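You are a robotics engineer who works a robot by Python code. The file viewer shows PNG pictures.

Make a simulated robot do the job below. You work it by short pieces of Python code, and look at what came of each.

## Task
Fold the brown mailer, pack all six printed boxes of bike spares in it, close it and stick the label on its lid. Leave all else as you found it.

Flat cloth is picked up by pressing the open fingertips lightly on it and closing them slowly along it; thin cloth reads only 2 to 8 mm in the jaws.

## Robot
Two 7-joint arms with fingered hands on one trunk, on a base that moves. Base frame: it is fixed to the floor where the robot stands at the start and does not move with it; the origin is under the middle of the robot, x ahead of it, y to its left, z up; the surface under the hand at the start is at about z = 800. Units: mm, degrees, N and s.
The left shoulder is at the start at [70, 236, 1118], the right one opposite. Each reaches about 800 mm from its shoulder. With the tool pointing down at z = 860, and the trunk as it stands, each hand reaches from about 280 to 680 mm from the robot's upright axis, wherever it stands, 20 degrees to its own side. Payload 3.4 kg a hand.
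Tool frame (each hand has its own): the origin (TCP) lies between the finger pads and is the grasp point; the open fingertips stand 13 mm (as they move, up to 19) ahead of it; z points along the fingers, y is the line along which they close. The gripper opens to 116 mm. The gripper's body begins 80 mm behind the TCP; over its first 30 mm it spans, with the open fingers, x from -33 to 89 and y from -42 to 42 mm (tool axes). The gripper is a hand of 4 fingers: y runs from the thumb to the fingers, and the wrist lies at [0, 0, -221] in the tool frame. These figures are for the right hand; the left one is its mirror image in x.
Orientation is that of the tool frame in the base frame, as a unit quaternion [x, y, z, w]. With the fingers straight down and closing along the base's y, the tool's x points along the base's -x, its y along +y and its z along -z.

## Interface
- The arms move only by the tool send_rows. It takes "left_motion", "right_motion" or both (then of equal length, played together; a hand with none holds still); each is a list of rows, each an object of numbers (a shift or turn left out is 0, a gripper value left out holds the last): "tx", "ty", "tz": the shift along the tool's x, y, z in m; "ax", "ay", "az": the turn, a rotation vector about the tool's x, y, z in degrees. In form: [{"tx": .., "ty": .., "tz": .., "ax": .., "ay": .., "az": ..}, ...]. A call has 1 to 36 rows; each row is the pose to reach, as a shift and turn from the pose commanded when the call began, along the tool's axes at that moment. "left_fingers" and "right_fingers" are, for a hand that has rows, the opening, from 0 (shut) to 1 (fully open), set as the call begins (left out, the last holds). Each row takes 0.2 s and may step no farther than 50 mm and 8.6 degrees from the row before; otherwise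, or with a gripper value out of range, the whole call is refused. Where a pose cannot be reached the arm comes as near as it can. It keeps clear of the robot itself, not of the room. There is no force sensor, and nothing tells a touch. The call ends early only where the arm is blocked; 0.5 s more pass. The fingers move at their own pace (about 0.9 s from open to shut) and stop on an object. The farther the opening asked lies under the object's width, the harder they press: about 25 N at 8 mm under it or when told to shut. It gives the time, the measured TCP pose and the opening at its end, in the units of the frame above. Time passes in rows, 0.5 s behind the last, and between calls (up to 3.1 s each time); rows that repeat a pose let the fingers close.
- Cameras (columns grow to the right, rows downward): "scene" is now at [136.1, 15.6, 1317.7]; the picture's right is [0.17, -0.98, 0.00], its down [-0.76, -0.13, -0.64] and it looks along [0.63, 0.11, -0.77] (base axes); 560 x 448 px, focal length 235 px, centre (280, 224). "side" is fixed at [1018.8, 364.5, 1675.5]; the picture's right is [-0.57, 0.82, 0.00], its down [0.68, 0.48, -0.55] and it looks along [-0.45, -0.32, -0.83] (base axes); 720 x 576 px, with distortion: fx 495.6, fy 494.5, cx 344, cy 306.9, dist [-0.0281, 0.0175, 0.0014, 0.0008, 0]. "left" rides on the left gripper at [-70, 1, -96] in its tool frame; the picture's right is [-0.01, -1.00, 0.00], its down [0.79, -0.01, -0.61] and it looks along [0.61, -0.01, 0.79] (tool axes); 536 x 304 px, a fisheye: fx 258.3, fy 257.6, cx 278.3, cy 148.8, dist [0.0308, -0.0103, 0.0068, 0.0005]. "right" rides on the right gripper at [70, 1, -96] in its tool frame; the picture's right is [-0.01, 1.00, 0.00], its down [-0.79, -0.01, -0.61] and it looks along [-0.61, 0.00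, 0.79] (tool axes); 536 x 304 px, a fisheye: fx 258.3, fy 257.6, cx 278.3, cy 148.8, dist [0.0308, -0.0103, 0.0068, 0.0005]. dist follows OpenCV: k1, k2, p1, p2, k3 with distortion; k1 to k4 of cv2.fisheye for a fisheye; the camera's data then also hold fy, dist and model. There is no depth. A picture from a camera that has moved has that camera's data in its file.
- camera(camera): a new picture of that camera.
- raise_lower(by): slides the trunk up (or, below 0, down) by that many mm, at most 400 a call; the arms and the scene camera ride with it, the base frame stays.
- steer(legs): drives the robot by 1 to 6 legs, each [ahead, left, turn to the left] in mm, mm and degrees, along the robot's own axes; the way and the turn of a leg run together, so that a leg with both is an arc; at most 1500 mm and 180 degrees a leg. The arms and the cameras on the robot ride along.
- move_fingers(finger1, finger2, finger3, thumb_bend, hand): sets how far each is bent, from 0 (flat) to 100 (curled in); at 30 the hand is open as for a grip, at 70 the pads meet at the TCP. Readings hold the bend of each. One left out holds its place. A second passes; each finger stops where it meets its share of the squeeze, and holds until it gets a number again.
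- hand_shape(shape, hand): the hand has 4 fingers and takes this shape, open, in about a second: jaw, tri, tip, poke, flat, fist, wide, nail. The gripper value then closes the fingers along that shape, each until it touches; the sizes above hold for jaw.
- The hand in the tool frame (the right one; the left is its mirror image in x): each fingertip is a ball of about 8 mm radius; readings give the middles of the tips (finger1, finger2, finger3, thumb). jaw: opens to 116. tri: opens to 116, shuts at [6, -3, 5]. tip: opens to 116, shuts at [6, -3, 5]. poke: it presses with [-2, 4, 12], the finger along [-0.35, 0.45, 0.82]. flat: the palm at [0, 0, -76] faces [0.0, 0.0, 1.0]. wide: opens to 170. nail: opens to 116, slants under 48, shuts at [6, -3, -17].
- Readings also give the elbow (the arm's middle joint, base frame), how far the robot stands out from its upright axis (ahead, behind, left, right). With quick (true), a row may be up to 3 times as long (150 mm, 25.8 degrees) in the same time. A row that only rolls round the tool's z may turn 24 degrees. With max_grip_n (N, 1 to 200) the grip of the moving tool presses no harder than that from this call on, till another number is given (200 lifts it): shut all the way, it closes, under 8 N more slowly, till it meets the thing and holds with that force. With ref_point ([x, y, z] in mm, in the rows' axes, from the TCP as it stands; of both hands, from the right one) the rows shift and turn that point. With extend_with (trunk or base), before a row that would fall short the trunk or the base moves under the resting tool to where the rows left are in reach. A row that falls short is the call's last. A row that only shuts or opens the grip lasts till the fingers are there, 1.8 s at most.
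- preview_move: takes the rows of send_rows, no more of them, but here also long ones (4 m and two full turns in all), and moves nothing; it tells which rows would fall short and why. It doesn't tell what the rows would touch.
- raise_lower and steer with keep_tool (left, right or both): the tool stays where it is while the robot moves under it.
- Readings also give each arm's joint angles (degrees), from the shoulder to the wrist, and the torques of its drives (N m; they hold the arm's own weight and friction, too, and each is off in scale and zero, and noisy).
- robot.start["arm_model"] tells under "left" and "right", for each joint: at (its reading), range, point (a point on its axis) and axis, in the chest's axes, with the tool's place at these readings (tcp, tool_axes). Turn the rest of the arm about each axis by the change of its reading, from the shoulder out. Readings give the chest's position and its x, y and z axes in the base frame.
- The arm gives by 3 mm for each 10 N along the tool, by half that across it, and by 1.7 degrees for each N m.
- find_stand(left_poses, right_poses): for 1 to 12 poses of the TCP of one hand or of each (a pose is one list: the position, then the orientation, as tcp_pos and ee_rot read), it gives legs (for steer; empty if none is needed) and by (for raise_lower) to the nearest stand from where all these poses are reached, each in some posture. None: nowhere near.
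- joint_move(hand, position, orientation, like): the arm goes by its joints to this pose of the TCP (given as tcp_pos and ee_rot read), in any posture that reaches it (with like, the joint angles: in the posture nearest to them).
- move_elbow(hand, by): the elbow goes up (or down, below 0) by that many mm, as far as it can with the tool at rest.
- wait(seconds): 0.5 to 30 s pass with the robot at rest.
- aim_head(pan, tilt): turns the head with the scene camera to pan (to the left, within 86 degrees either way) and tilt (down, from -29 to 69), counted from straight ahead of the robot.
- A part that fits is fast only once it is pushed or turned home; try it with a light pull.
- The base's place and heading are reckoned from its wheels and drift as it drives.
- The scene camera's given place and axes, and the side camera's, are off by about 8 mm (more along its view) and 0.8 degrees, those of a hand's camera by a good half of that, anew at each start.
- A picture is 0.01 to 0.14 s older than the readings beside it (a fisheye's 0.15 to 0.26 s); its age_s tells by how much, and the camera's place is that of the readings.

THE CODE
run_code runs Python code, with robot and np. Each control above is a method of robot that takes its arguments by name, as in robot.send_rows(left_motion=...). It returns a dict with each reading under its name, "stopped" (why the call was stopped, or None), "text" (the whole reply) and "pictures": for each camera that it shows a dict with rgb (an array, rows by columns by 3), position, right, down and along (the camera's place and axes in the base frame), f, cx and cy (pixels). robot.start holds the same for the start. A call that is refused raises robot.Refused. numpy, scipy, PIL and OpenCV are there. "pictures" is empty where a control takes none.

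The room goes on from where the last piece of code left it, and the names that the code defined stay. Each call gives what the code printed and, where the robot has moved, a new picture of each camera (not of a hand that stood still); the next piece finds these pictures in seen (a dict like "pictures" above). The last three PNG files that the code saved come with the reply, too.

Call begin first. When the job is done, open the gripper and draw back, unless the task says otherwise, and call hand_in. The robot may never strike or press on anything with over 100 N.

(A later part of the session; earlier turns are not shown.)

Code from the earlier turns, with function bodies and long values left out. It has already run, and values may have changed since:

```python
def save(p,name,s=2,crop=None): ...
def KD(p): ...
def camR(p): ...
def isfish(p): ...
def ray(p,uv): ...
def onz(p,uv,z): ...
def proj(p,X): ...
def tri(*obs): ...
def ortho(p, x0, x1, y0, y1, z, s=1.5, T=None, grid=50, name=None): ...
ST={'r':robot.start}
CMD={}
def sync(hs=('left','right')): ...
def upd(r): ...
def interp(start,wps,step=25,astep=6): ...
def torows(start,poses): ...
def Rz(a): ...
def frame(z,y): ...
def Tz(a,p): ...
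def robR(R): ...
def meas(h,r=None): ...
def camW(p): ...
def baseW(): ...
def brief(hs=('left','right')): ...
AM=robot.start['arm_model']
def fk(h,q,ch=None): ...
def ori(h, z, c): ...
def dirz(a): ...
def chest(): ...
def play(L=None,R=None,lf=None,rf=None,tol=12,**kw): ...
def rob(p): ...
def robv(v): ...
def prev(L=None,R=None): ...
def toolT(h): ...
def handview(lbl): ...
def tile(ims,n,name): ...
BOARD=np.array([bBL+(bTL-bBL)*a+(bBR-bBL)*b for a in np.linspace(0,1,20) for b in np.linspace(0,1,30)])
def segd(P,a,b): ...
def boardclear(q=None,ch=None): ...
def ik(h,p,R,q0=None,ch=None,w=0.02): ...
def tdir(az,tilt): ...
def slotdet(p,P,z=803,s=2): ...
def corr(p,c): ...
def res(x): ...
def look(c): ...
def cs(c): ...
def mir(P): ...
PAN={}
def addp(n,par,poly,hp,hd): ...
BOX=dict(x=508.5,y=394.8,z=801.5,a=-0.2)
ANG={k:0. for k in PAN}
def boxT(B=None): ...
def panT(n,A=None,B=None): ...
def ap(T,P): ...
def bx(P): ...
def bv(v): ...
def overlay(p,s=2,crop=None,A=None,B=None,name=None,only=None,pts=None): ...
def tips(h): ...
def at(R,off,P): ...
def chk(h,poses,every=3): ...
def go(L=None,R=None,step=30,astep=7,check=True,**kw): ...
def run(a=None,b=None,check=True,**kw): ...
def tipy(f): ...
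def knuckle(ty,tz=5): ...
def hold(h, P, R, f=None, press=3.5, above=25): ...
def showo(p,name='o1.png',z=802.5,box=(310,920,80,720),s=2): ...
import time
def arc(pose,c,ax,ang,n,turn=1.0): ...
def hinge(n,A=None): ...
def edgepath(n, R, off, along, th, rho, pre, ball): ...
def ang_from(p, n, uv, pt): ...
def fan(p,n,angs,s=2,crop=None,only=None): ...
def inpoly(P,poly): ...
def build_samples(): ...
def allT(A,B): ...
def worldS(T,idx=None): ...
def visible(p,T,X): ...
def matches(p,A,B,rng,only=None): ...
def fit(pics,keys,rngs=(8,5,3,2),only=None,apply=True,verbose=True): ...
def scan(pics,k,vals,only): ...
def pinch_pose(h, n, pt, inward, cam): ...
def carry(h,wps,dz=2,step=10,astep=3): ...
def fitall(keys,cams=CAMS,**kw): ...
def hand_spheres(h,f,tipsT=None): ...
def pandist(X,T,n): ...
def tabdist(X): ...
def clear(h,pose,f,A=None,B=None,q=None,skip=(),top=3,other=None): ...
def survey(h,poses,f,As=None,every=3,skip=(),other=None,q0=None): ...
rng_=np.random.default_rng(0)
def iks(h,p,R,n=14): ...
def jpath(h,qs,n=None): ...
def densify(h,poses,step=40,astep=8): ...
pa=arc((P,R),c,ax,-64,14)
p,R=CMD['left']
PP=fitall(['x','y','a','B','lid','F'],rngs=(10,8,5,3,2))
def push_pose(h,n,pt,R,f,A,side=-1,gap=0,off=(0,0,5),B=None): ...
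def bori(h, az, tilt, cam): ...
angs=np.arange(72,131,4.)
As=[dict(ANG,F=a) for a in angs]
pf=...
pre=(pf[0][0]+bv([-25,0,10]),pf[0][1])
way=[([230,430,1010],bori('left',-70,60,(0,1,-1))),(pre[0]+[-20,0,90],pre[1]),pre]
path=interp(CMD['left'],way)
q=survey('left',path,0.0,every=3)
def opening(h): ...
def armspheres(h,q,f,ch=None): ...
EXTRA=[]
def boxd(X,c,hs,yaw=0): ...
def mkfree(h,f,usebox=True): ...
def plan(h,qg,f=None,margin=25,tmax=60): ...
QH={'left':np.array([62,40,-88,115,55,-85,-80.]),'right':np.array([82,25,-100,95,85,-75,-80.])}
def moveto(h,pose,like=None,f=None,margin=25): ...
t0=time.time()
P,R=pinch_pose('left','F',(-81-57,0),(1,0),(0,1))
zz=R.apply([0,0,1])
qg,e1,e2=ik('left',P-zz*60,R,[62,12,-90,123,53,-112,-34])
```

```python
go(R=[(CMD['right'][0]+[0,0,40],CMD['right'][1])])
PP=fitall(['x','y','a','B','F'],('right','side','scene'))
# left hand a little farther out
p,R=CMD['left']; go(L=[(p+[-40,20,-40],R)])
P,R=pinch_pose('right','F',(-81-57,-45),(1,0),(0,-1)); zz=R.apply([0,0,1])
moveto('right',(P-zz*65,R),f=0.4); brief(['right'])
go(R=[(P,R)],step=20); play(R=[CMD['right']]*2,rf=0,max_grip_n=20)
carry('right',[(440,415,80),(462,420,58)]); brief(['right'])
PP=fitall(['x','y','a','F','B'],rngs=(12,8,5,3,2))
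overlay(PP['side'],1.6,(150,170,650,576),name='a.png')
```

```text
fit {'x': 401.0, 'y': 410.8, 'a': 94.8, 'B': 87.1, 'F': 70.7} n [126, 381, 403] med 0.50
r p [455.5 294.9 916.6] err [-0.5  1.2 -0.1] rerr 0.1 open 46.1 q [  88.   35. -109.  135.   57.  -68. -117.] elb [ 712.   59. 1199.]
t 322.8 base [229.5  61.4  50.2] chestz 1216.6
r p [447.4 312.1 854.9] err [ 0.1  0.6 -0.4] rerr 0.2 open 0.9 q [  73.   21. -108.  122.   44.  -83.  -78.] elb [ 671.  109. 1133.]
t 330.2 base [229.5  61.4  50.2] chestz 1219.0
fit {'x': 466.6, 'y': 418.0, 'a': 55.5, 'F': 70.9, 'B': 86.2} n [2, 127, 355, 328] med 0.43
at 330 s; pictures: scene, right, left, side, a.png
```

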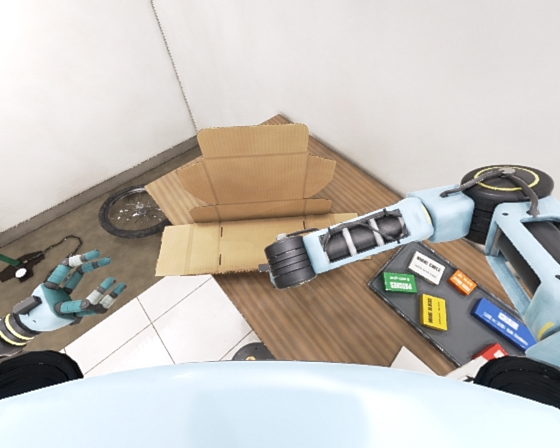

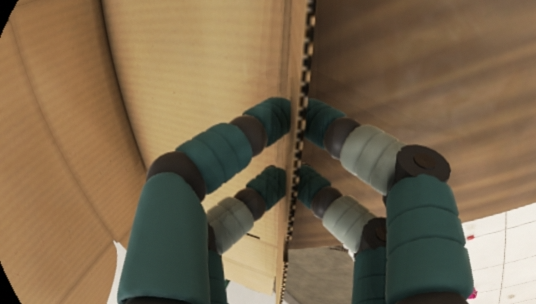

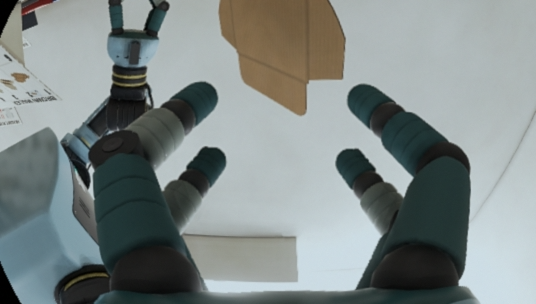

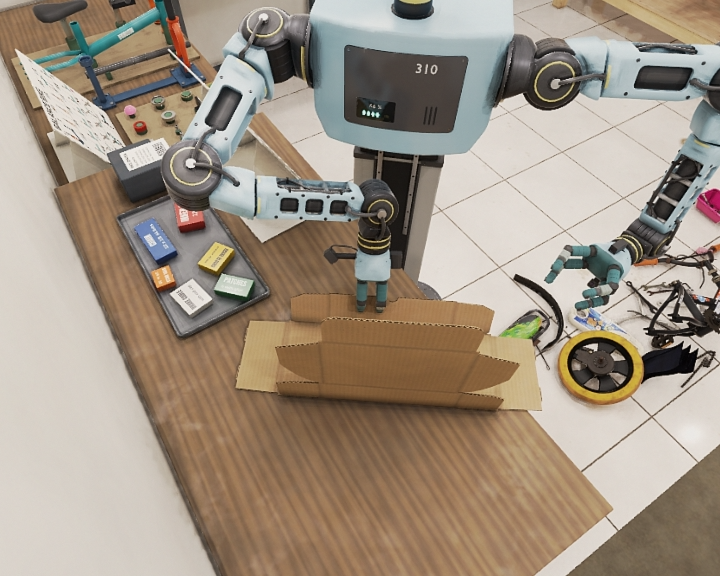

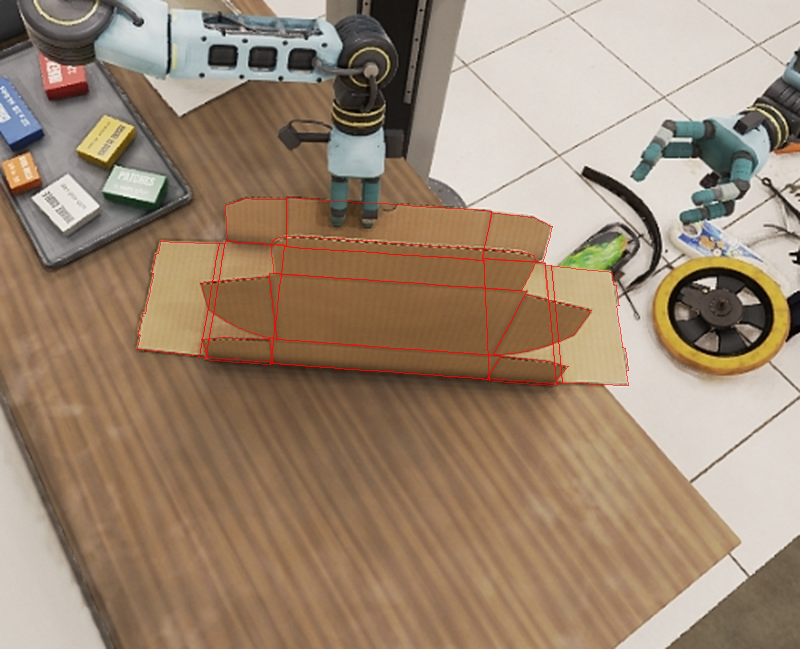

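```python
RLh=bori('left',0,0,(-1,0,0)); hpL=bx([24,65,0])
moveto('left',(hpL+[0,0,130],RLh),like=QH['left'],f=0.5); brief(['left'])
hold('left',hpL,RLh,press=4); brief(['left'])
play(R=[CMD['right']]*2,rf=0.4); p,R=CMD['right']; go(R=[(p-R.apply([0,0,60]),R)])
PP=fitall(['x','y','a','F','B'])
angs=np.arange(72,131,4.); As=[dict(ANG,F=a) for a in angs]
pf=[push_pose('right','F',(-81-62,-45),bori('right',20,np.interp(a,[72,130],[42,32]),(0,-1,0)),0,A) for a,A in zip(angs,As)]
pre=(pf[0][0]+bv([-25,0,10]),pf[0][1])
q=survey('right',interp(CMD['right'],[(pre[0]+[0,0,60],pre[1]),pre]),0.0,every=2)
survey('right',pf,0.0,As,every=4,q0=q,other=(CMD['left'],0.5))
```

```text
l p [427.  473.7 932.1] err [ 0.4 -1.   0.6] rerr 0.3 open 57.7 q [ 82.  38. -91. 105.  82. -86. -17.] elb [ 128.  536. 1182.]
t 342.1 base [229.5  61.4  50.2] chestz 1215.2
l p [427.8 474.7 816. ] err [1.2 0.1 4.5] rerr 0.3 open 58.1 q [ 71.  34. -98.  95.  72. -73. -19.] elb [ 139.  521. 1134.]
t 344.7 base [229.5  61.4  50.2] chestz 1217.2
fit {'x': 467.0, 'y': 418.0, 'a': 55.5, 'F': 71.4, 'B': 86.8} n [75, 176, 355, 235] med 0.35
0 e 0.0 0.0 [  77.   22. -104.  135.   45.  -90.  -72.] [(29, 'F', 'tip'), (65, 'eFR', 'tip'), (80, 'board', 'arm')]
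2 e 0.0 0.0 [  76.   24. -110.  142.   30.  -92.  -66.] [(39, 'F', 'tip'), (71, 'eFR', 'tip'), (78, 'board', 'arm')]
4 e 10.9 2.8 [  68.   22. -114.  143.   12.  -99.  -66.] [(50, 'F', 'tip'), (61, 'board', 'arm'), (78, 'eFR', 'tip')]
6 e 0.0 0.0 [  67.   26. -121.  142.    3.  -92.  -64.] [(26, 'F', 'tip'), (55, 'board', 'arm'), (63, 'eFR', 'tip')]
7 e 0.0 0.0 [  65.   25. -124.  139.    1.  -89.  -63.] [(25, 'F', 'dist'), (47, 'table', 'tip'), (52, 'board', 'arm')]
0 e 0.0 0.0 [  67.   26. -123.  135.    2.  -84.  -64.] [(0, 'F', 'dist'), (37, 'table', 'tip'), (48, 'eFR', 'dist')]
4 e 0.0 0.0 [  70.   28. -118.  134.   11.  -80.  -67.] [(0, 'F', 'dist'), (47, 'table', 'tip'), (49, 'eFR', 'dist')]
8 e 0.0 0.0 [  73.   28. -115.  131.   18.  -77.  -70.] [(0, 'F', 'tip'), (48, 'base', 'tip'), (50, 'eFR', 'dist')]
12 e 0.0 0.0 [  74.   28. -113.  127.   25.  -73.  -73.] [(0, 'F', 'tip'), (45, 'base', 'tip'), (49, 'table', 'tip')]
14 e 0.0 0.0 [  74.   28. -112.  125.   28.  -71.  -75.] [(0, 'F', 'tip'), (42, 'base', 'tip'), (45, 'table', 'tip')]
at 348 s; pictures: scene, right, left, side
```

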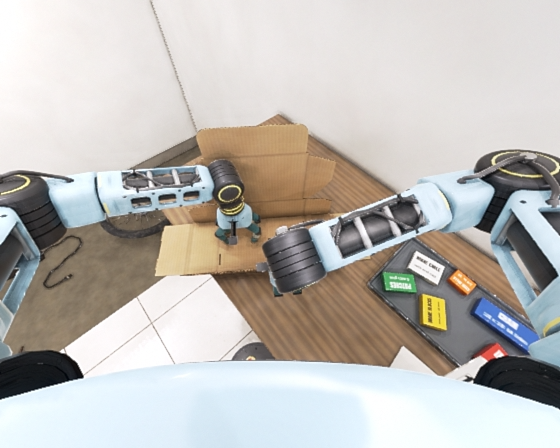

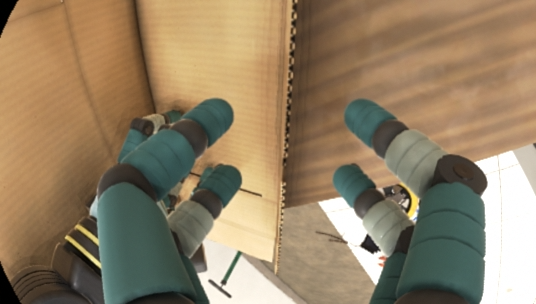

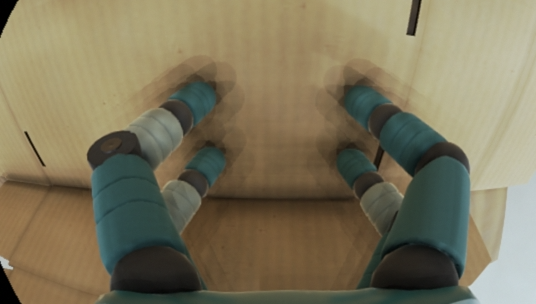

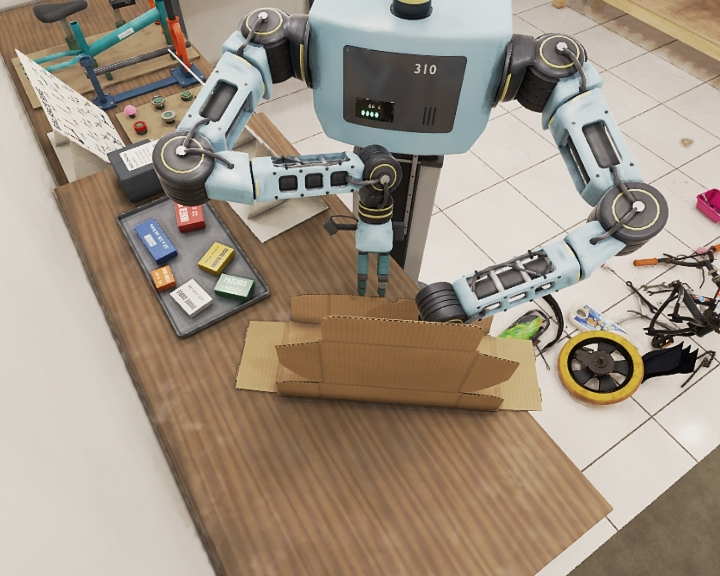

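```python
def straddle(h,n,pt,R,f,A,side=-1,B=None):
    # the finger pair on the given side of panel n touches it at pt
    T=panT(n,A,B); nrm=T[:3,2]*side; sg=np.sign(R.apply([0,1,0])@nrm)
    return ap(T,[*pt,0])+nrm*9.3-R.apply([0,sg*tipy(f),5]),R
angs=np.arange(66,131,4.); As=[dict(ANG,F=max(a,71.4)) for a in angs]
pf=[straddle('right','F',(-81-60,-62),bori('right',0,np.interp(a,[66,130],[15,10]),(0,-1,0)),0.4,dict(ANG,F=a)) for a in angs]
survey('right',pf,0.4,As,every=8,other=(CMD['left'],0.5))
go(R=[(pf[0][0]+[0,0,45],pf[0][1]),pf[0]],step=15)
run(b=pf[1:]); ANG['F']=130; brief(['right'])
PP=fitall(['F'],('right','left','scene')); I1=overlay(PP['right'],1.5,only=['F','eFL','eFR','base'])
run(b=pf[::-1][1:-3]); ANG['F']=90
go(R=[(CMD['right'][0]+[0,0,60],CMD['right'][1])])
PP=fitall(['x','y','a','F','B'])
tile([I1,overlay(PP['right'],1.5)],2,'a.png')
```

```text
0 e 0.0 0.0 [  74.   24. -104.  121.   52.  -82.  -83.] [(6, 'F', 'tip'), (38, 'eFR', 'tip'), (45, 'table', 'tip')]
8 e 0.0 0.0 [  75.   24. -101.  114.   58.  -80.  -90.] [(0, 'F', 'tip'), (36, 'eFR', 'tip'), (46, 'hand', 'tip')]
16 e 0.0 0.0 [ 75.  22. -99. 104.  63. -78. -98.] [(0, 'F', 'tip'), (36, 'eFR', 'tip'), (37, 'hand', 'tip')]
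r p [506.7 366.3 864.2] err [-0.2 -0.3  0.4] rerr 0.5 open 47.2 q [ 75.  22. -99. 105.  63. -78. -98.] elb [ 678.  106. 1147.]
t 353.2 base [229.5  61.4  50.2] chestz 1218.6
fit {'F': 125.2} n [135, 64, 280] med 0.69
fit {'x': 468.9, 'y': 420.0, 'a': 56.7, 'F': 84.5, 'B': 86.9} n [73, 194, 357, 273] med 0.48
at 357 s; pictures: scene, right, side, a.png
```

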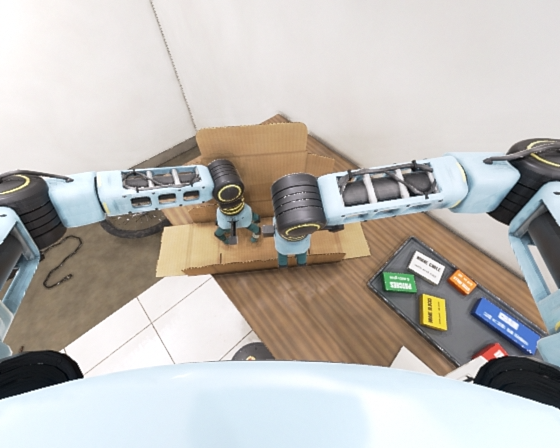

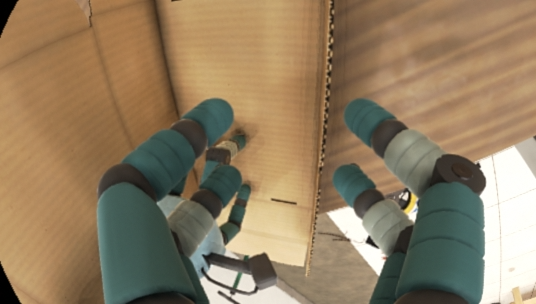

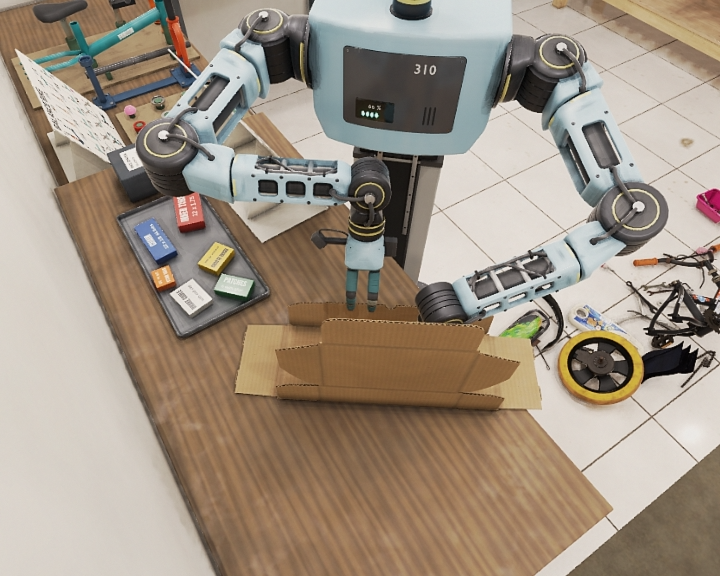

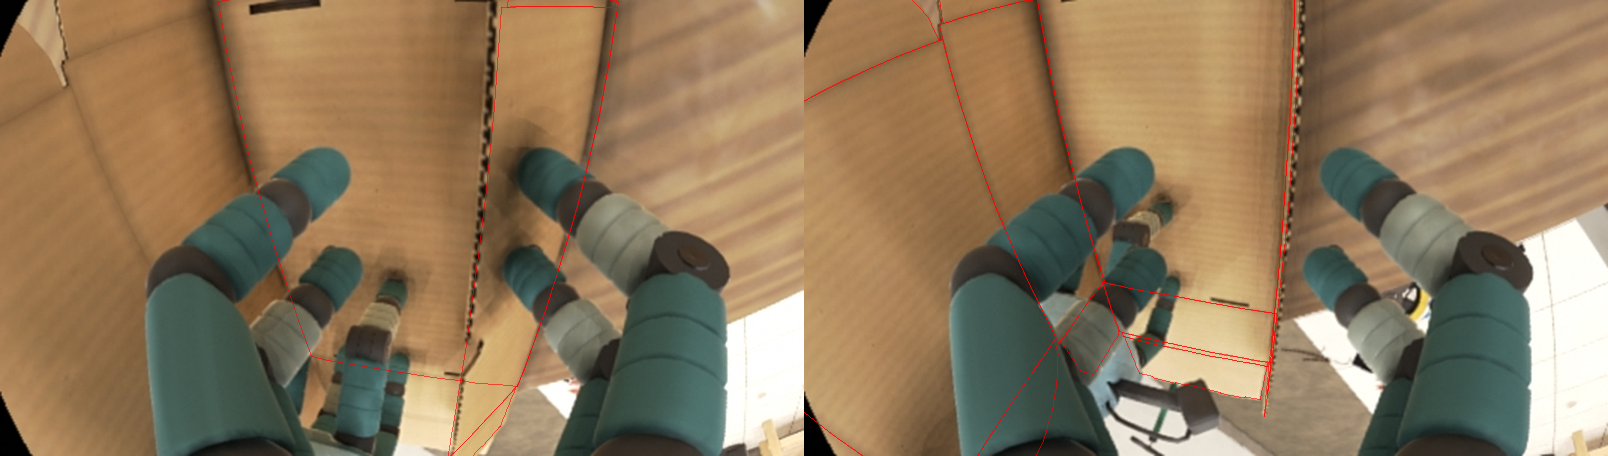

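```python
go(L=[(CMD['left'][0]+[0,0,-2.5],RLh)])
angs=np.arange(80,133,4.)
pf=[straddle('right','F',(-81-62,-55),bori('right',0,10,(0,-1,0)),0.4,dict(ANG,F=a)) for a in angs]
go(R=[(pf[0][0]+[0,0,45],pf[0][1]),pf[0]],step=15)
run(b=pf[1:]); ANG['F']=130; brief()
PP=fitall(['x','y','a','F']); 
run(b=pf[::-1][1:]); ANG['F']=88
go(R=[(CMD['right'][0]+[0,0,60],CMD['right'][1])])
PP=fitall(['x','y','a','F','B'])
```

```text
l p [428.6 474.3 816.7] err [ 2.  -0.3  7.7] rerr 0.3 open 57.6 q [ 71.  33. -98.  95.  72. -74. -20.] elb [ 142.  520. 1133.]
r p [505.3 375.  865.2] err [-0.5 -1.   1.1] rerr 0.5 open 47.6 q [  75.   21.  -98.  102.   63.  -78. -100.] elb [ 674.  112. 1143.]
t 362.9 base [229.6  61.3  50.2] chestz 1217.9
fit {'x': 469.9, 'y': 420.1, 'a': 56.8, 'F': 126.2} n [77, 140, 323, 282] med 0.48
fit {'x': 470.0, 'y': 420.8, 'a': 56.8, 'F': 90.2, 'B': 87.1} n [75, 180, 356, 287] med 0.48
at 367 s; pictures: scene, right, side
```

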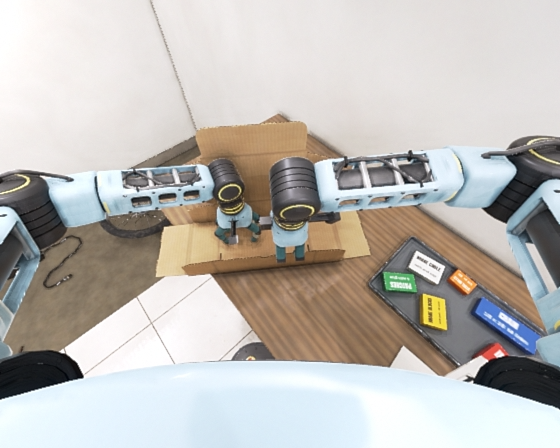

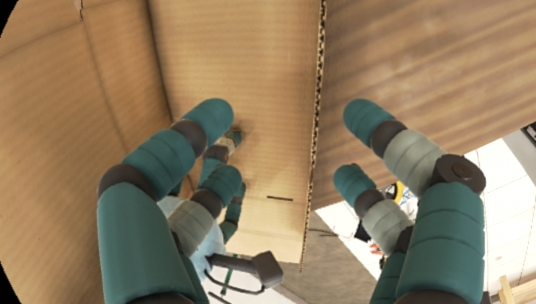

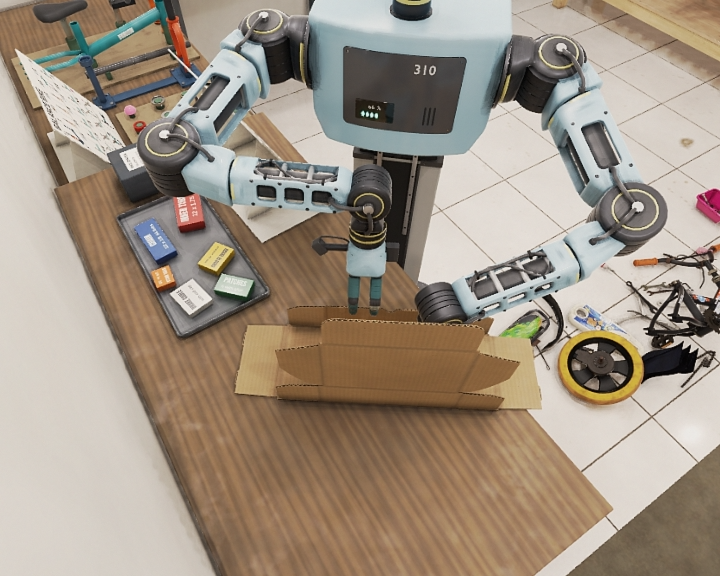

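```python
def earpath(h,n,phis,azs,tilts,cam,d=62,hz=45,offx=19):
    sg=1 if n[-1]=='L' else -1; sx=1 if n[1]=='B' else -1; out=[];As=[]
    for ph in phis:
        A=dict(ANG);A[n]=ph; az=np.interp(ph,*azs); R=bori(h,az,np.interp(ph,*tilts),dirz(az+cam))
        out.append(push_pose(h,n,(sx*(81+hz),sg*(125.5+d)),R,0,A,off=(offx,0,5))); As.append(A)
    return out,As
phis=np.arange(0,131,6.5)
pe,As=earpath('right','eBR',phis,([0,60,90,130],[98,95,72,45]),([0,130],[46,50]),90)
pre=(pe[0][0]+bv([14,-5,0]),pe[0][1]); pre2=(pre[0]+bv([-10,-50,20]),pre[1])
q,e1,e2=ik('right',*pre2); print(q.round(0),e1,e2,clear('right',pre2,0,q=q))
survey('right',[pre]+pe,0,[ANG]+As,every=3,q0=q,other=(CMD['left'],0.5))
```

```text
[  68.   15.  -70.   12.  115.  -89. -116.] 4.2302664470442535 1.8170754584028215 [(-30, 'wall', 'wrist'), (29, 'eBR', 'tip'), (53, 'IR', 'tip')]
0 e 6.0 2.6 [  67.   10.  -71.   11.  115.  -84. -113.] [(4, 'wall', 'wrist'), (14, 'eBR', 'dist'), (27, 'flR', 'dist')]
3 e 0.0 0.0 [  62.   22.  -71.   34.  116.  -80. -105.] [(0, 'eBR', 'dist'), (17, 'flR', 'dist'), (23, 'wall', 'wrist')]
6 e 0.0 0.0 [ 58.  30. -71.  50. 116. -76. -98.] [(0, 'eBR', 'dist'), (13, 'flR', 'dist'), (31, 'IR', 'dist')]
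9 e 0.0 0.0 [ 56.  35. -71.  60. 116. -72. -94.] [(0, 'eBR', 'tip'), (3, 'flR', 'dist'), (31, 'B', 'tip')]
12 e 0.0 0.0 [ 51.  43. -71.  76. 115. -59. -82.] [(0, 'eBR', 'tip'), (8, 'flR', 'dist'), (25, 'B', 'tip')]
15 e 0.0 0.0 [ 48.  51. -74.  92. 107. -41. -62.] [(0, 'eBR', 'tip'), (18, 'flR', 'dist'), (23, 'B', 'tip')]
18 e 0.0 0.0 [ 44.  53. -74. 103.  82. -29. -30.] [(0, 'eBR', 'tip'), (20, 'B', 'tip'), (20, 'eFR', 'cam')]
21 e 0.0 0.0 [ 30.  47. -61. 109.  46. -34.   3.] [(0, 'eBR', 'tip'), (14, 'F', 'cam'), (17, 'B', 'tip')]
at 367 s; pictures: none, as the robot has not moved
```

```python
def hook_pose(h,n,pt,R,f,A,fx,fy,side=-1,B=None,gap=0):
    # finger (fx=+-19, fy=+-1) touches panel n on the given side near pt
    T=panT(n,A,B); nrm=T[:3,2]*side; S,G=hand_spheres(h,f); m=np.isin(G,['tip','dist'])&(S[:,0]==fx)&(np.sign(S[:,1])==fy); S=S[m]
    p=ap(T,[*pt,0])+nrm*40-R.apply(S[0,:3])
    for it in range(40):
        d=(pandist(R.apply(S[:,:3])+p,T,n)-S[:,3]).min()
        if d<0.05: break
        p=p-nrm*d
    return p+nrm*gap,R
def which(R,xdir,ydir): return 19*np.sign(R.apply([1,0,0])@bv(xdir)),np.sign(R.apply([0,1,0])@bv(ydir))
def backear(h,n,phis,f=0.28,d=60,hz=47):
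    sg=1 if n[-1]=='L' else -1; out=[];As=[]
    for ph in phis:
        A=dict(ANG);A[n]=ph; R=bori(h,0,np.interp(ph,[0,40,90],[33,30,20]),(0,sg,0)); fx,fy=which(R,[0,-sg,0],[1,0,0])
        out.append(hook_pose(h,n,(81+hz,sg*(125.5+d)),R,f,A,fx,fy)); As.append(A)
    return out,As
pe,As=backear('right','eBR',phis)
pre=(pe[0][0]+bv([7,0,0]),pe[0][1]); pre2=(pre[0]+bv([0,-45,0]),pre[1]); pre3=(pre2[0]+bv([-20,0,70]),pre[1])
q,e1,e2=ik('right',*pre3)
survey('right',[pre3,pre2,pre],0.28,every=1,q0=q)
survey('right',pe,0.28,As,every=3,q0=q,other=(CMD['left'],0.5))
```

```text
0 e 0.0 0.0 [  79.   57. -101.  116.   44.  -59. -112.] [(34, 'flR', 'dist'), (49, 'eBR', 'tip'), (81, 'IR', 'tip')]
1 e 0.0 0.0 [  72.   50. -103.  104.   38.  -51. -110.] [(11, 'IR', 'tip'), (14, 'table', 'tip'), (17, 'TR', 'tip')]
2 e 0.0 0.0 [  71.   43. -102.  103.   36.  -56. -105.] [(7, 'eBR', 'dist'), (11, 'IR', 'tip'), (11, 'SR', 'tip')]
0 e 0.0 0.0 [  71.   44. -103.  105.   35.  -56. -104.] [(0, 'eBR', 'dist'), (11, 'IR', 'tip'), (11, 'SR', 'tip')]
3 e 0.0 0.0 [  71.   46. -103.  109.   35.  -58. -103.] [(0, 'eBR', 'dist'), (13, 'IR', 'tip'), (13, 'SR', 'tip')]
6 e 0.0 0.0 [  71.   47. -103.  113.   35.  -61. -102.] [(0, 'eBR', 'dist'), (15, 'IR', 'tip'), (15, 'SR', 'tip')]
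9 e 0.0 0.0 [  72.   46. -103.  115.   40.  -65. -102.] [(0, 'eBR', 'dist'), (18, 'SR', 'tip'), (19, 'TR', 'tip')]
12 e 0.0 0.0 [  72.   43. -102.  114.   45.  -68. -103.] [(0, 'eBR', 'dist'), (12, 'eFR', 'dist'), (21, 'F', 'dist')]
15 e 0.0 0.0 [  73.   39. -101.  113.   48.  -70. -102.] [(0, 'eBR', 'dist'), (8, 'F', 'dist'), (8, 'eFR', 'dist')]
18 e 0.0 0.0 [  72.   35. -101.  111.   48.  -71. -101.] [(0, 'eBR', 'dist'), (10, 'F', 'dist'), (10, 'eFR', 'dist')]
20 e 0.0 0.0 [  72.   32. -101.  109.   48.  -72. -100.] [(0, 'eBR', 'dist'), (15, 'F', 'dist'), (15, 'eFR', 'dist')]
at 367 s; pictures: none, as the robot has not moved
```

```python
moveto('right',pre3,f=0.28)
go(R=[pre2,pre],step=15)
run(b=pe[:11]); ANG['eBR']=65; PP=fitall(['x','y','a','B','eBR'],('right','left','scene','side')); I1=overlay(PP['right'],1.4)
run(b=pe[11:]); ANG['eBR']=128; brief(['right']); PP=fitall(['B','eBR'],('right','left','scene')); I2=overlay(PP['right'],1.4)
run(b=pe[::-1][1:10]); ANG['eBR']=88
go(R=[(CMD['right'][0]+bv([0,-15,75]),CMD['right'][1])])
PP=fitall(['x','y','a','B','F','eBR'])
tile([I1,I2,overlay(PP['right'],1.4),overlay(PP['scene'],2.5,(150,110,400,290))],2,'a.png')
```

```text
fit {'x': 470.0, 'y': 420.0, 'a': 56.7, 'B': 91.0, 'eBR': 62.0} n [116, 82, 379, 275] med 0.49
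r p [568.  362.3 847.3] err [-1.3  0.7 -0.3] rerr 0.3 open 31.7 q [  71.   33. -100.  110.   47.  -72. -100.] elb [ 697.   56. 1134.]
t 380.2 base [229.5  61.4  50.2] chestz 1218.3
fit {'B': 88.0, 'eBR': 128.4} n [113, 69, 329] med 0.50
fit {'x': 469.7, 'y': 420.1, 'a': 56.5, 'B': 86.9, 'F': 90.6, 'eBR': 88.0} n [82, 180, 308, 371] med 0.47
at 384 s; pictures: scene, right, left, side, a.png
```

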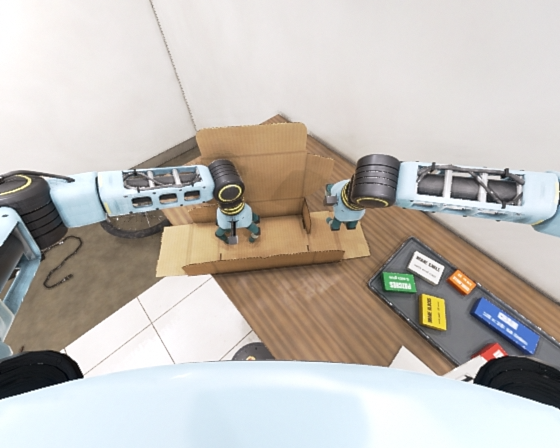

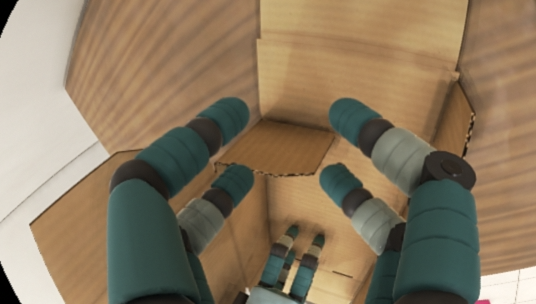

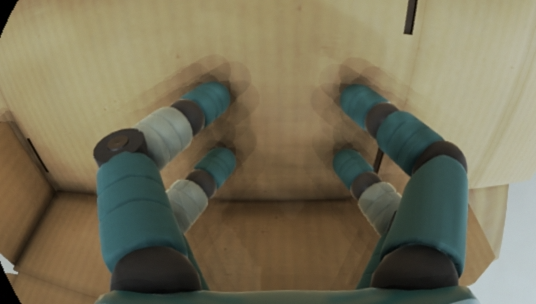

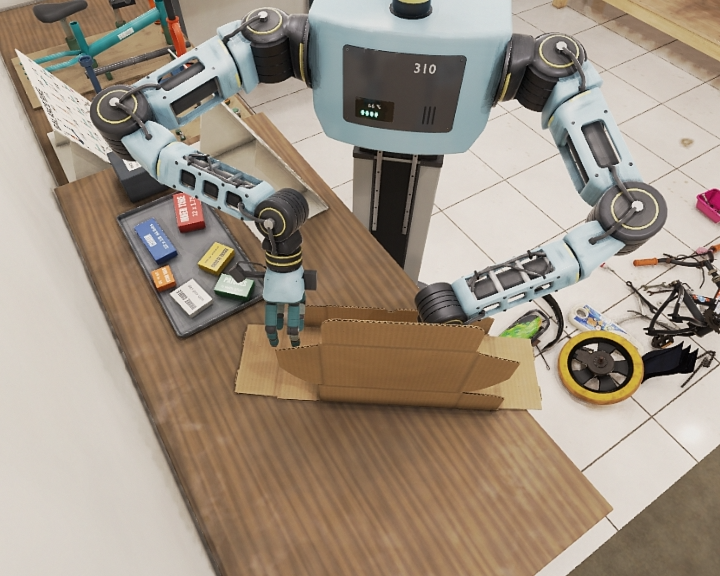

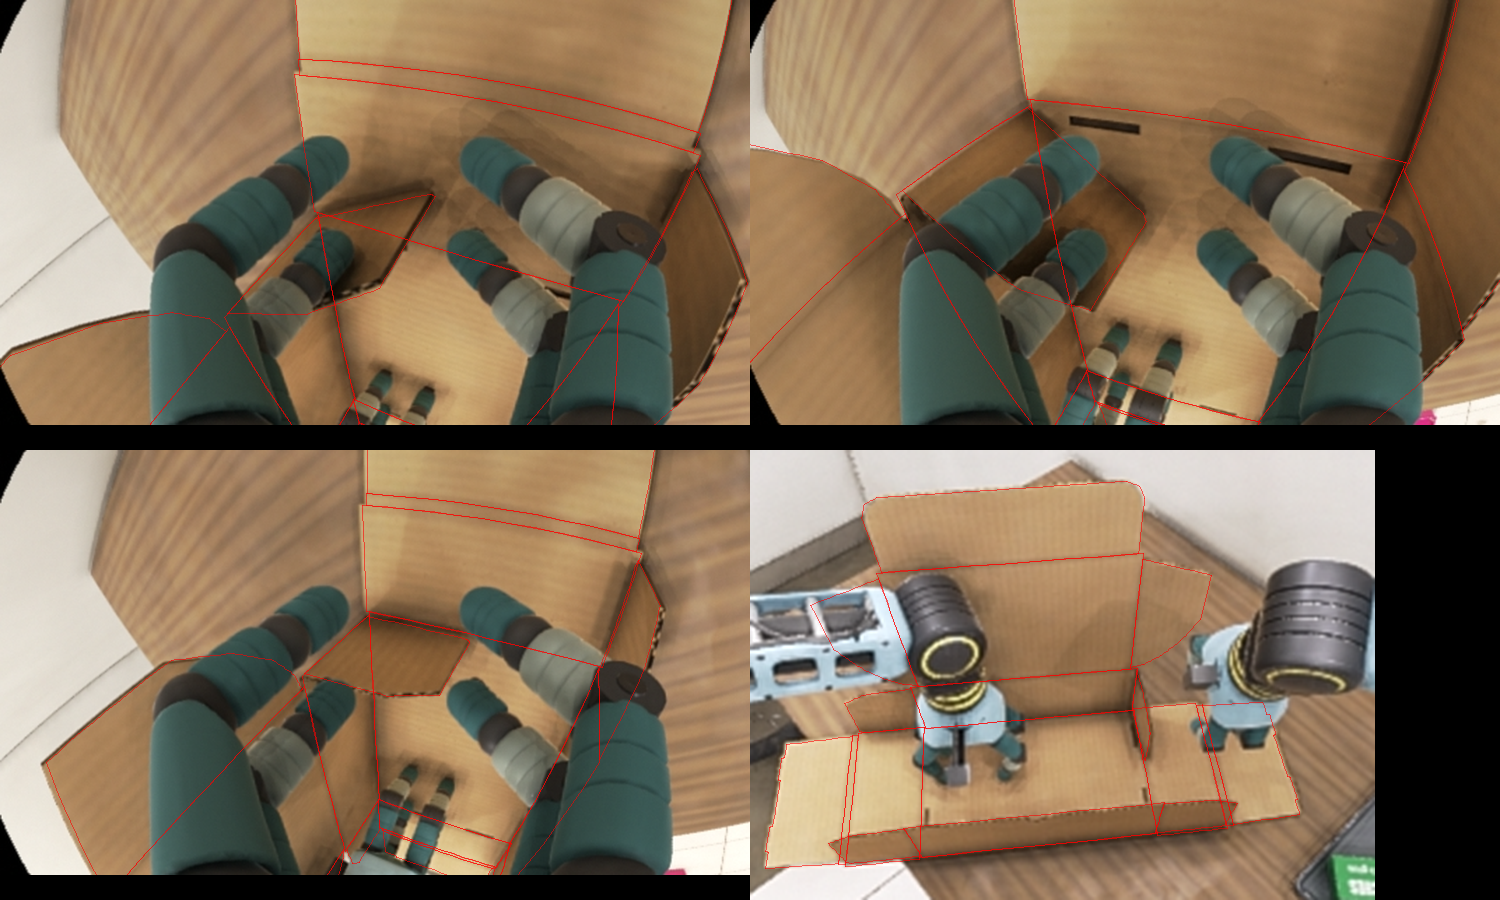

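```python
def frontear(h,n,phis,d=58,hz=48):
    sg=1 if n[-1]=='L' else -1; out=[];As=[]
    for ph in phis:
        A=dict(ANG);A[n]=ph; az=-sg*np.interp(ph,[0,90,130],[30,80,100]); cam=dirz(sg*np.interp(ph,[0,90,130],[115,90,65]))
        R=bori(h,az,np.interp(ph,[0,60,130],[22,15,15]),cam); fx,fy=which(R,[0,-sg,0],[1,0,0])
        out.append(push_pose(h,n,(-(81+hz),sg*(125.5+d)),R,0,A,off=(fx,0,5))); As.append(A)
    return out,As
def worst(h,poses,f,As,skip,other=None,q0=None):
    q=np.array(q0 if q0 is not None else ST['r'][h+'_joint angles'],float); W={}; E=0
    for i in range(0,len(poses),2):
        q,e1,e2=ik(h,*poses[i],q); E=max(E,e1,3*e2)
        for d,n,g in clear(h,poses[i],f,As[i] if As else None,q=q,skip=skip,other=other,top=4):
            if n not in W or d<W[n][0]: W[n]=(d,g,i)
    o=sorted(W.items(),key=lambda k:k[1][0])[:5]; print('ikerr %.1f'%E,q.round(0),o); return E,o[0][1][0]
pe,As=frontear('right','eFR',phis)
pre=(pe[0][0]+bv([-10,0,0]),pe[0][1]); pre2=(pre[0]+bv([-10,0,55]),pre[1])
E,dmin=worst('right',pe,0,As,[('eFR','tip','dist')],(CMD['left'],0.5))
assert E<1 and dmin>3
moveto('right',pre2,f=0); go(R=[pre],step=15)
run(b=pe); ANG['eFR']=128; brief(['right']); PP=fitall(['F','eFR'],('right','left','scene')); I2=overlay(PP['right'],1.4)
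run(b=pe[::-1][1:10]); ANG['eFR']=88
go(R=[(CMD['right'][0]+bv([0,-25,75]),CMD['right'][1])])
PP=fitall(['x','y','a','B','F','eBR','eFR'])
tile([I2,overlay(PP['right'],1.4)],2,'a.png')
```

```text
ikerr 0.0 [  73.   37.  -96.   98.   84.  -65. -151.] [('eBR', (-9, 'dist', 20)), ('F', (7, 'dist', 20)), ('eFR', (9, 'prox', 20)), ('TR', (27, 'tip', 6)), ('IR', (27, 'tip', 6))]
Traceback (most recent call last):
  File "code64", line 19, in <module>
    assert E<1 and dmin>3
           ^^^^^^^^^^^^^^
AssertionError
at 384 s; pictures: none, as the robot has not moved
```

```python
def frontear(h,n,phis,d=55,hz=53):
    sg=1 if n[-1]=='L' else -1; out=[];As=[]
    for ph in phis:
        A=dict(ANG);A[n]=ph; az=-sg*np.interp(ph,[0,90,130],[30,55,60]); cam=dirz(sg*np.interp(ph,[0,90,130],[115,108,105]))
        R=bori(h,az,np.interp(ph,[0,60,130],[22,18,18]),cam); fx,fy=which(R,[0,-sg,0],[1,0,0])
        out.append(push_pose(h,n,(-(81+hz),sg*(125.5+d)),R,0,A,off=(fx,0,5))); As.append(A)
    return out,As
pe,As=frontear('right','eFR',phis)
pre=(pe[0][0]+bv([-10,0,0]),pe[0][1]); pre2=(pre[0]+bv([-10,0,55]),pre[1])
E,dmin=worst('right',pe,0,As,[('eFR','tip','dist')],(CMD['left'],0.5))
assert E<1 and dmin>2
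moveto('right',pre2,f=0); go(R=[pre],step=15)
run(b=pe); ANG['eFR']=128; brief(['right']); PP=fitall(['F','eFR'],('right','left','scene')); I2=overlay(PP['right'],1.4)
run(b=pe[::-1][1:10]); ANG['eFR']=88
go(R=[(CMD['right'][0]+bv([0,-25,75]),CMD['right'][1])])
PP=fitall(['x','y','a','B','F','eBR','eFR'])
tile([I2,overlay(PP['right'],1.4)],2,'a.png')
```

```text
ikerr 0.0 [  70.   46.  -96.  111.   69.  -59. -104.] [('eBR', (-2, 'dist', 20)), ('F', (5, 'dist', 14)), ('eFR', (9, 'prox', 20)), ('IR', (31, 'tip', 6)), ('SR', (31, 'tip', 6))]
Traceback (most recent call last):
  File "code65", line 12, in <module>
    assert E<1 and dmin>2
           ^^^^^^^^^^^^^^
AssertionError
at 384 s; pictures: none, as the robot has not moved
```

```python
pe,As=frontear('right','eFR',phis,d=52,hz=56)
pre=(pe[0][0]+bv([-10,0,0]),pe[0][1]); pre2=(pre[0]+bv([-10,0,55]),pre[1])
E,dmin=worst('right',pe,0,As,[('eFR','tip','dist')],(CMD['left'],0.5))
assert E<1 and dmin>-1
moveto('right',pre2,f=0); go(R=[pre],step=15)
run(b=pe); ANG['eFR']=128; brief(['right']); PP=fitall(['F','eFR'],('right','left','scene')); I2=overlay(PP['right'],1.4)
run(b=pe[::-1][1:10]); ANG['eFR']=88
go(R=[(CMD['right'][0]+bv([0,-25,75]),CMD['right'][1])],rf=0.7)
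PP=fitall(['x','y','a','B','F','eBR','eFR'])
tile([I2,overlay(PP['right'],1.4)],2,'a.png')
```

```text
ikerr 0.0 [  70.   47.  -95.  112.   69.  -59. -103.] [('eBR', (3, 'dist', 20)), ('F', (4, 'dist', 14)), ('eFR', (11, 'prox', 18)), ('SR', (34, 'tip', 6)), ('TR', (34, 'tip', 6))]
Traceback (most recent call last):
  File "code66", line 6, in <module>
    moveto('right',pre2,f=0); go(R=[pre],step=15)
    ~~~~~~^^^^^^^^^^^^^^^^^^
  File "code56", line 64, in moveto
    if e1>1.5 or e2>1: raise RuntimeError('no ik %.1f %.1f %s'%(e1,e2,qg.round(0)))
                       ^^^^^^^^^^^^^^^^^^^^^^^^^^^^^^^^^^^^^^^^^^^^^^^^^^^^^^^^^^^^
RuntimeError: no ik 10.2 3.3 [ 55.  72. -81. 143.  54. -68. -89.]
at 384 s; pictures: none, as the robot has not moved
```

```python
Rup=bori('right',30,5,dirz(-115))
pre2=(pre[0]+bv([-12,0,45]),Rup); pre1=(pre[0]+bv([-12,0,5]),Rup)
moveto('right',pre2,f=0); go(R=[pre1,pre],step=15)
run(b=pe); ANG['eFR']=128; brief(['right']); PP=fitall(['F','eFR'],('right','left','scene')); I2=overlay(PP['right'],1.4)
run(b=pe[::-1][1:10]); ANG['eFR']=88
go(R=[(CMD['right'][0]+bv([20,-25,75]),CMD['right'][1])])
play(R=[CMD['right']]*2,rf=0.8)
PP=fitall(['x','y','a','B','F','eBR','eFR'])
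tile([I2,overlay(PP['right'],1.4)],2,'a.png')
```

```text
r p [569.4 324.9 856.4] err [0.2 0.4 0.4] rerr 0.2 open 0.1 q [  72.   47.  -97.  113.   69.  -59. -102.] elb [ 721.   -5. 1146.]
t 395.3 base [229.6  61.3  50.2] chestz 1215.9
fit {'F': 83.0, 'eFR': 117.4} n [53, 33, 273] med 0.75
fit {'x': 475.5, 'y': 436.3, 'a': 62.3, 'B': 88.2, 'F': 64.9, 'eBR': 87.5, 'eFR': 97.9} n [95, 178, 309, 350] med 0.47
at 401 s; pictures: scene, right, left, side, a.png
```

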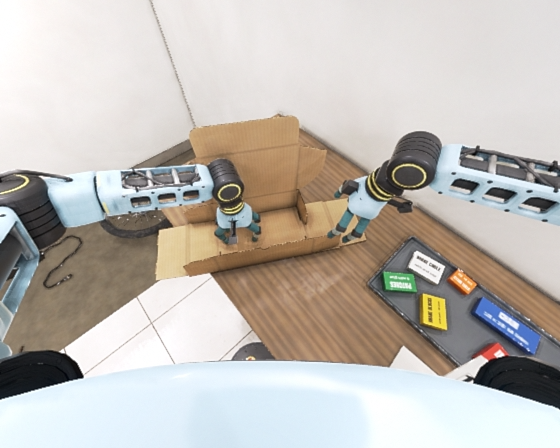

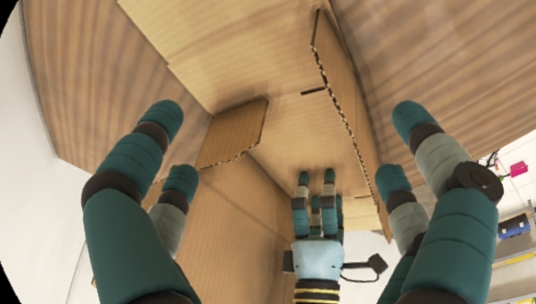

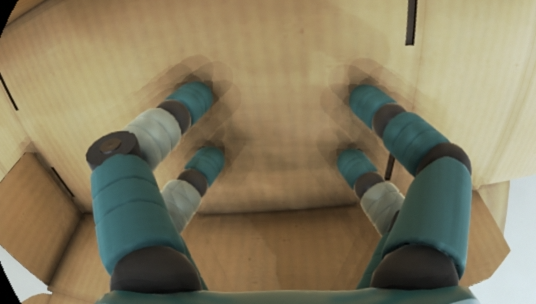

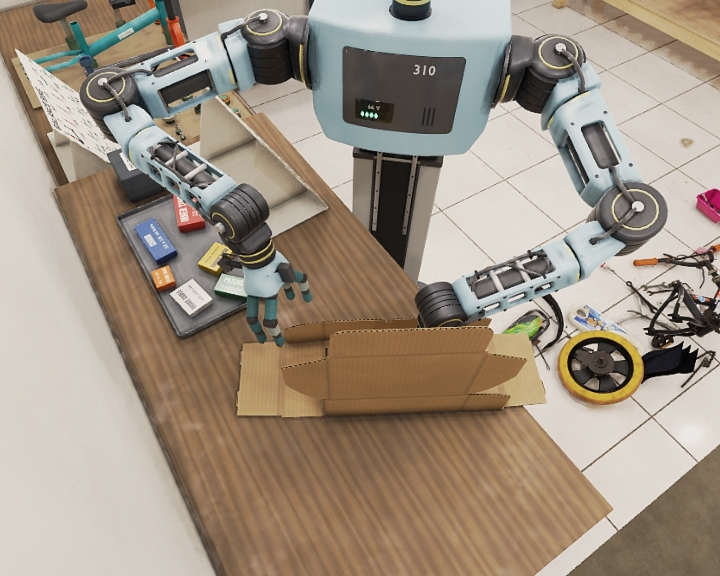

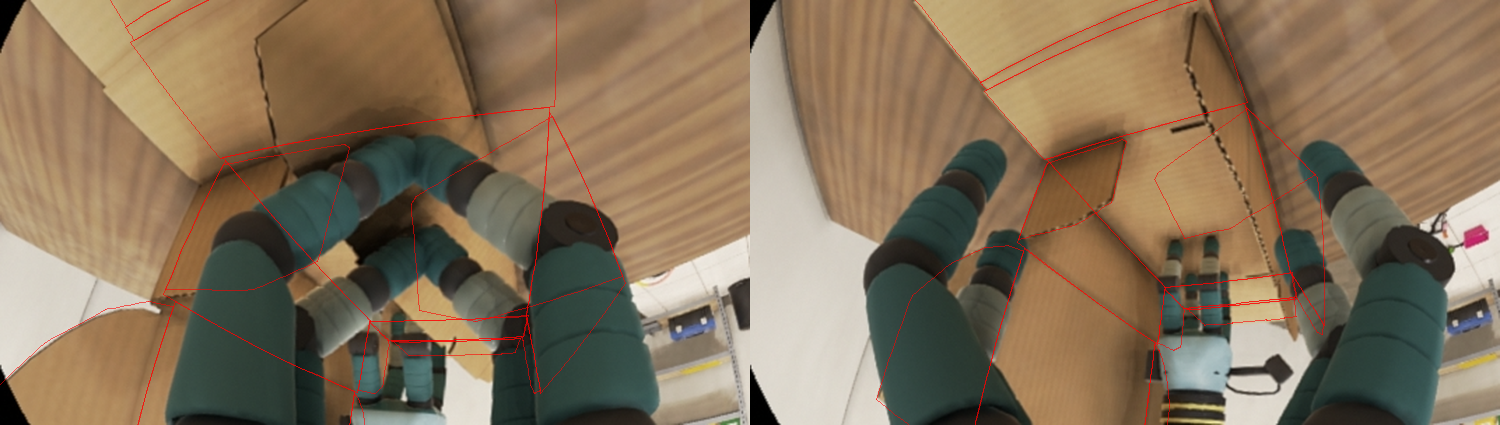

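```python
ANG['eFR']=5; ANG['F']=100
pics=list(PP.values())
print(scan(pics,'F',np.arange(70,130,2.),['F','eFL','eFR']))
fit(pics,['x','y','a','F','eFR','eFL','B','eBR'],rngs=(6,4,3,2))
tile([overlay(PP['right'],1.4),overlay(PP['scene'],2.5,(140,100,400,290))],2,'a.png'); brief()
```

```text
94.0
fit {'x': 475.6, 'y': 436.2, 'a': 62.4, 'F': 94.4, 'eFR': 4.8, 'eFL': 1.6, 'B': 88.2, 'eBR': 87.9} n [95, 253, 331, 358] med 0.50
l p [429.1 473.2 816.1] err [ 2.5 -1.4  7.1] rerr 0.4 open 60.0 q [ 71.  34. -98.  95.  72. -73. -20.] elb [ 140.  522. 1132.]
r p [620.5 297.4 931.6] err [-0.1  1.7  0.3] rerr 0.2 open 92.5 q [  78.   60.  -91.  121.   77.  -65. -105.] elb [ 727.  -58. 1182.]
t 400.7 base [229.5  61.4  50.2] chestz 1215.8
at 401 s; pictures: a.png
```

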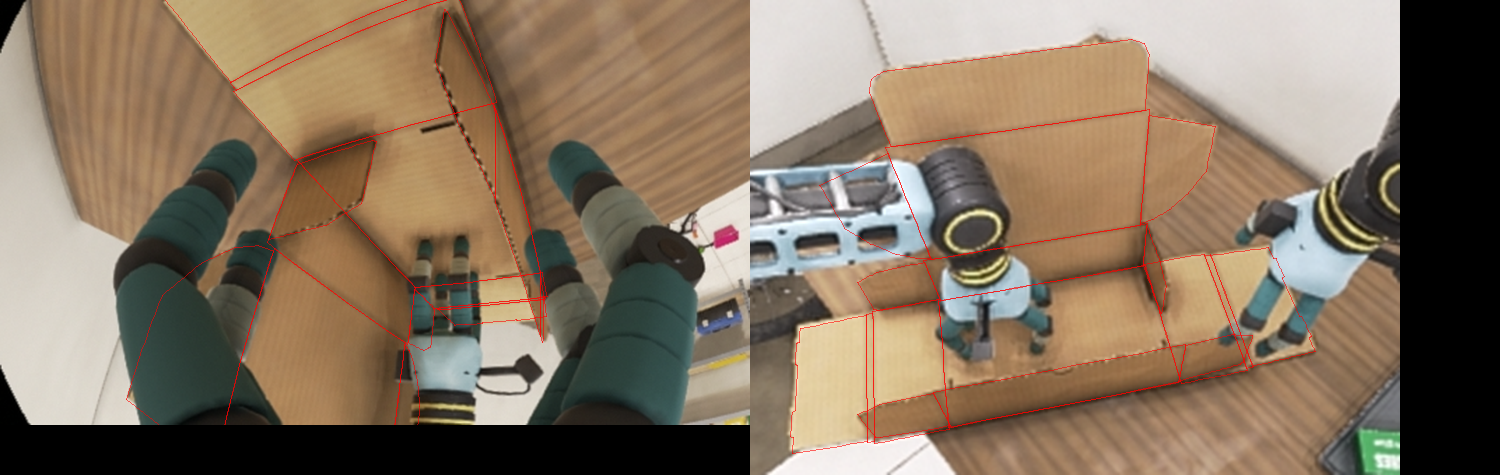

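```python
Rs_=bori('right',0,10,(0,-1,0))
angs=np.arange(98,47,-5.)
pf=[straddle('right','F',(-81-62,-55),Rs_,0.4,dict(ANG,F=a),side=+1) for a in angs]
As=[dict(ANG,F=min(a,94)) for a in angs]
E,dmin=worst('right',pf,0.4,As,[('F','tip','dist')],(CMD['left'],0.5)); assert E<1 and dmin>3
moveto('right',(pf[0][0]+[0,0,50],Rs_),f=0.4); go(R=[pf[0]],step=15)
run(b=pf[1:]); ANG['F']=50; PP=fitall(['x','y','a','F'])
run(b=pf[::-1][1:]); ANG['F']=88
go(R=[(CMD['right'][0]+[0,0,60],Rs_)])
PP=fitall(['x','y','a','F','B','eFR'])
P,R=pinch_pose('right','eFR',(-81-59,-125.5-54),(1,0),(0,1)); c,ax=hinge('eFR'); n=20
pe=arc((P,R),c,ax,129-ANG['eFR'],n); As=[dict(ANG,eFR=ANG['eFR']+(129-ANG['eFR'])*(i+1)/n) for i in range(n)]
q0=np.array(ST['r']['right_joint angles'],float); q0[6]=70; q0,e1,e2=ik('right',P,R,q0); print(q0,e1)
worst('right',[(P,R)]+pe,0,[ANG]+As,[('eFR','tip','dist')],(CMD['left'],0.5),q0=q0)
```

```text
ikerr 0.0 [  74.   27. -106.  124.   55.  -80.  -89.] [('F', (28, 'prox', 0)), ('table', (35, 'tip', 10)), ('eFR', (43, 'tip', 2)), ('hand', (49, 'tip', 0)), ('base', (53, 'tip', 2))]
fit {'x': 475.6, 'y': 436.4, 'a': 62.4, 'F': 49.5} n [91, 163, 336, 280] med 0.52
fit {'x': 475.5, 'y': 436.5, 'a': 62.3, 'F': 84.0, 'B': 88.2, 'eFR': 0.3} n [92, 172, 309, 231] med 0.49
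[  77.48   46.75 -102.29  117.14   66.65  -72.55   62.72] 0.00218220602182068
ikerr 0.0 [  86.   25. -109.  104.   75.  -69.  -58.] [('F', (-2, 'dist', 20)), ('eBR', (10, 'tip', 12)), ('eFR', (33, 'prox', 0)), ('SR', (45, 'tip', 0)), ('TR', (46, 'tip', 0))]
at 412 s; pictures: scene, right, side
```

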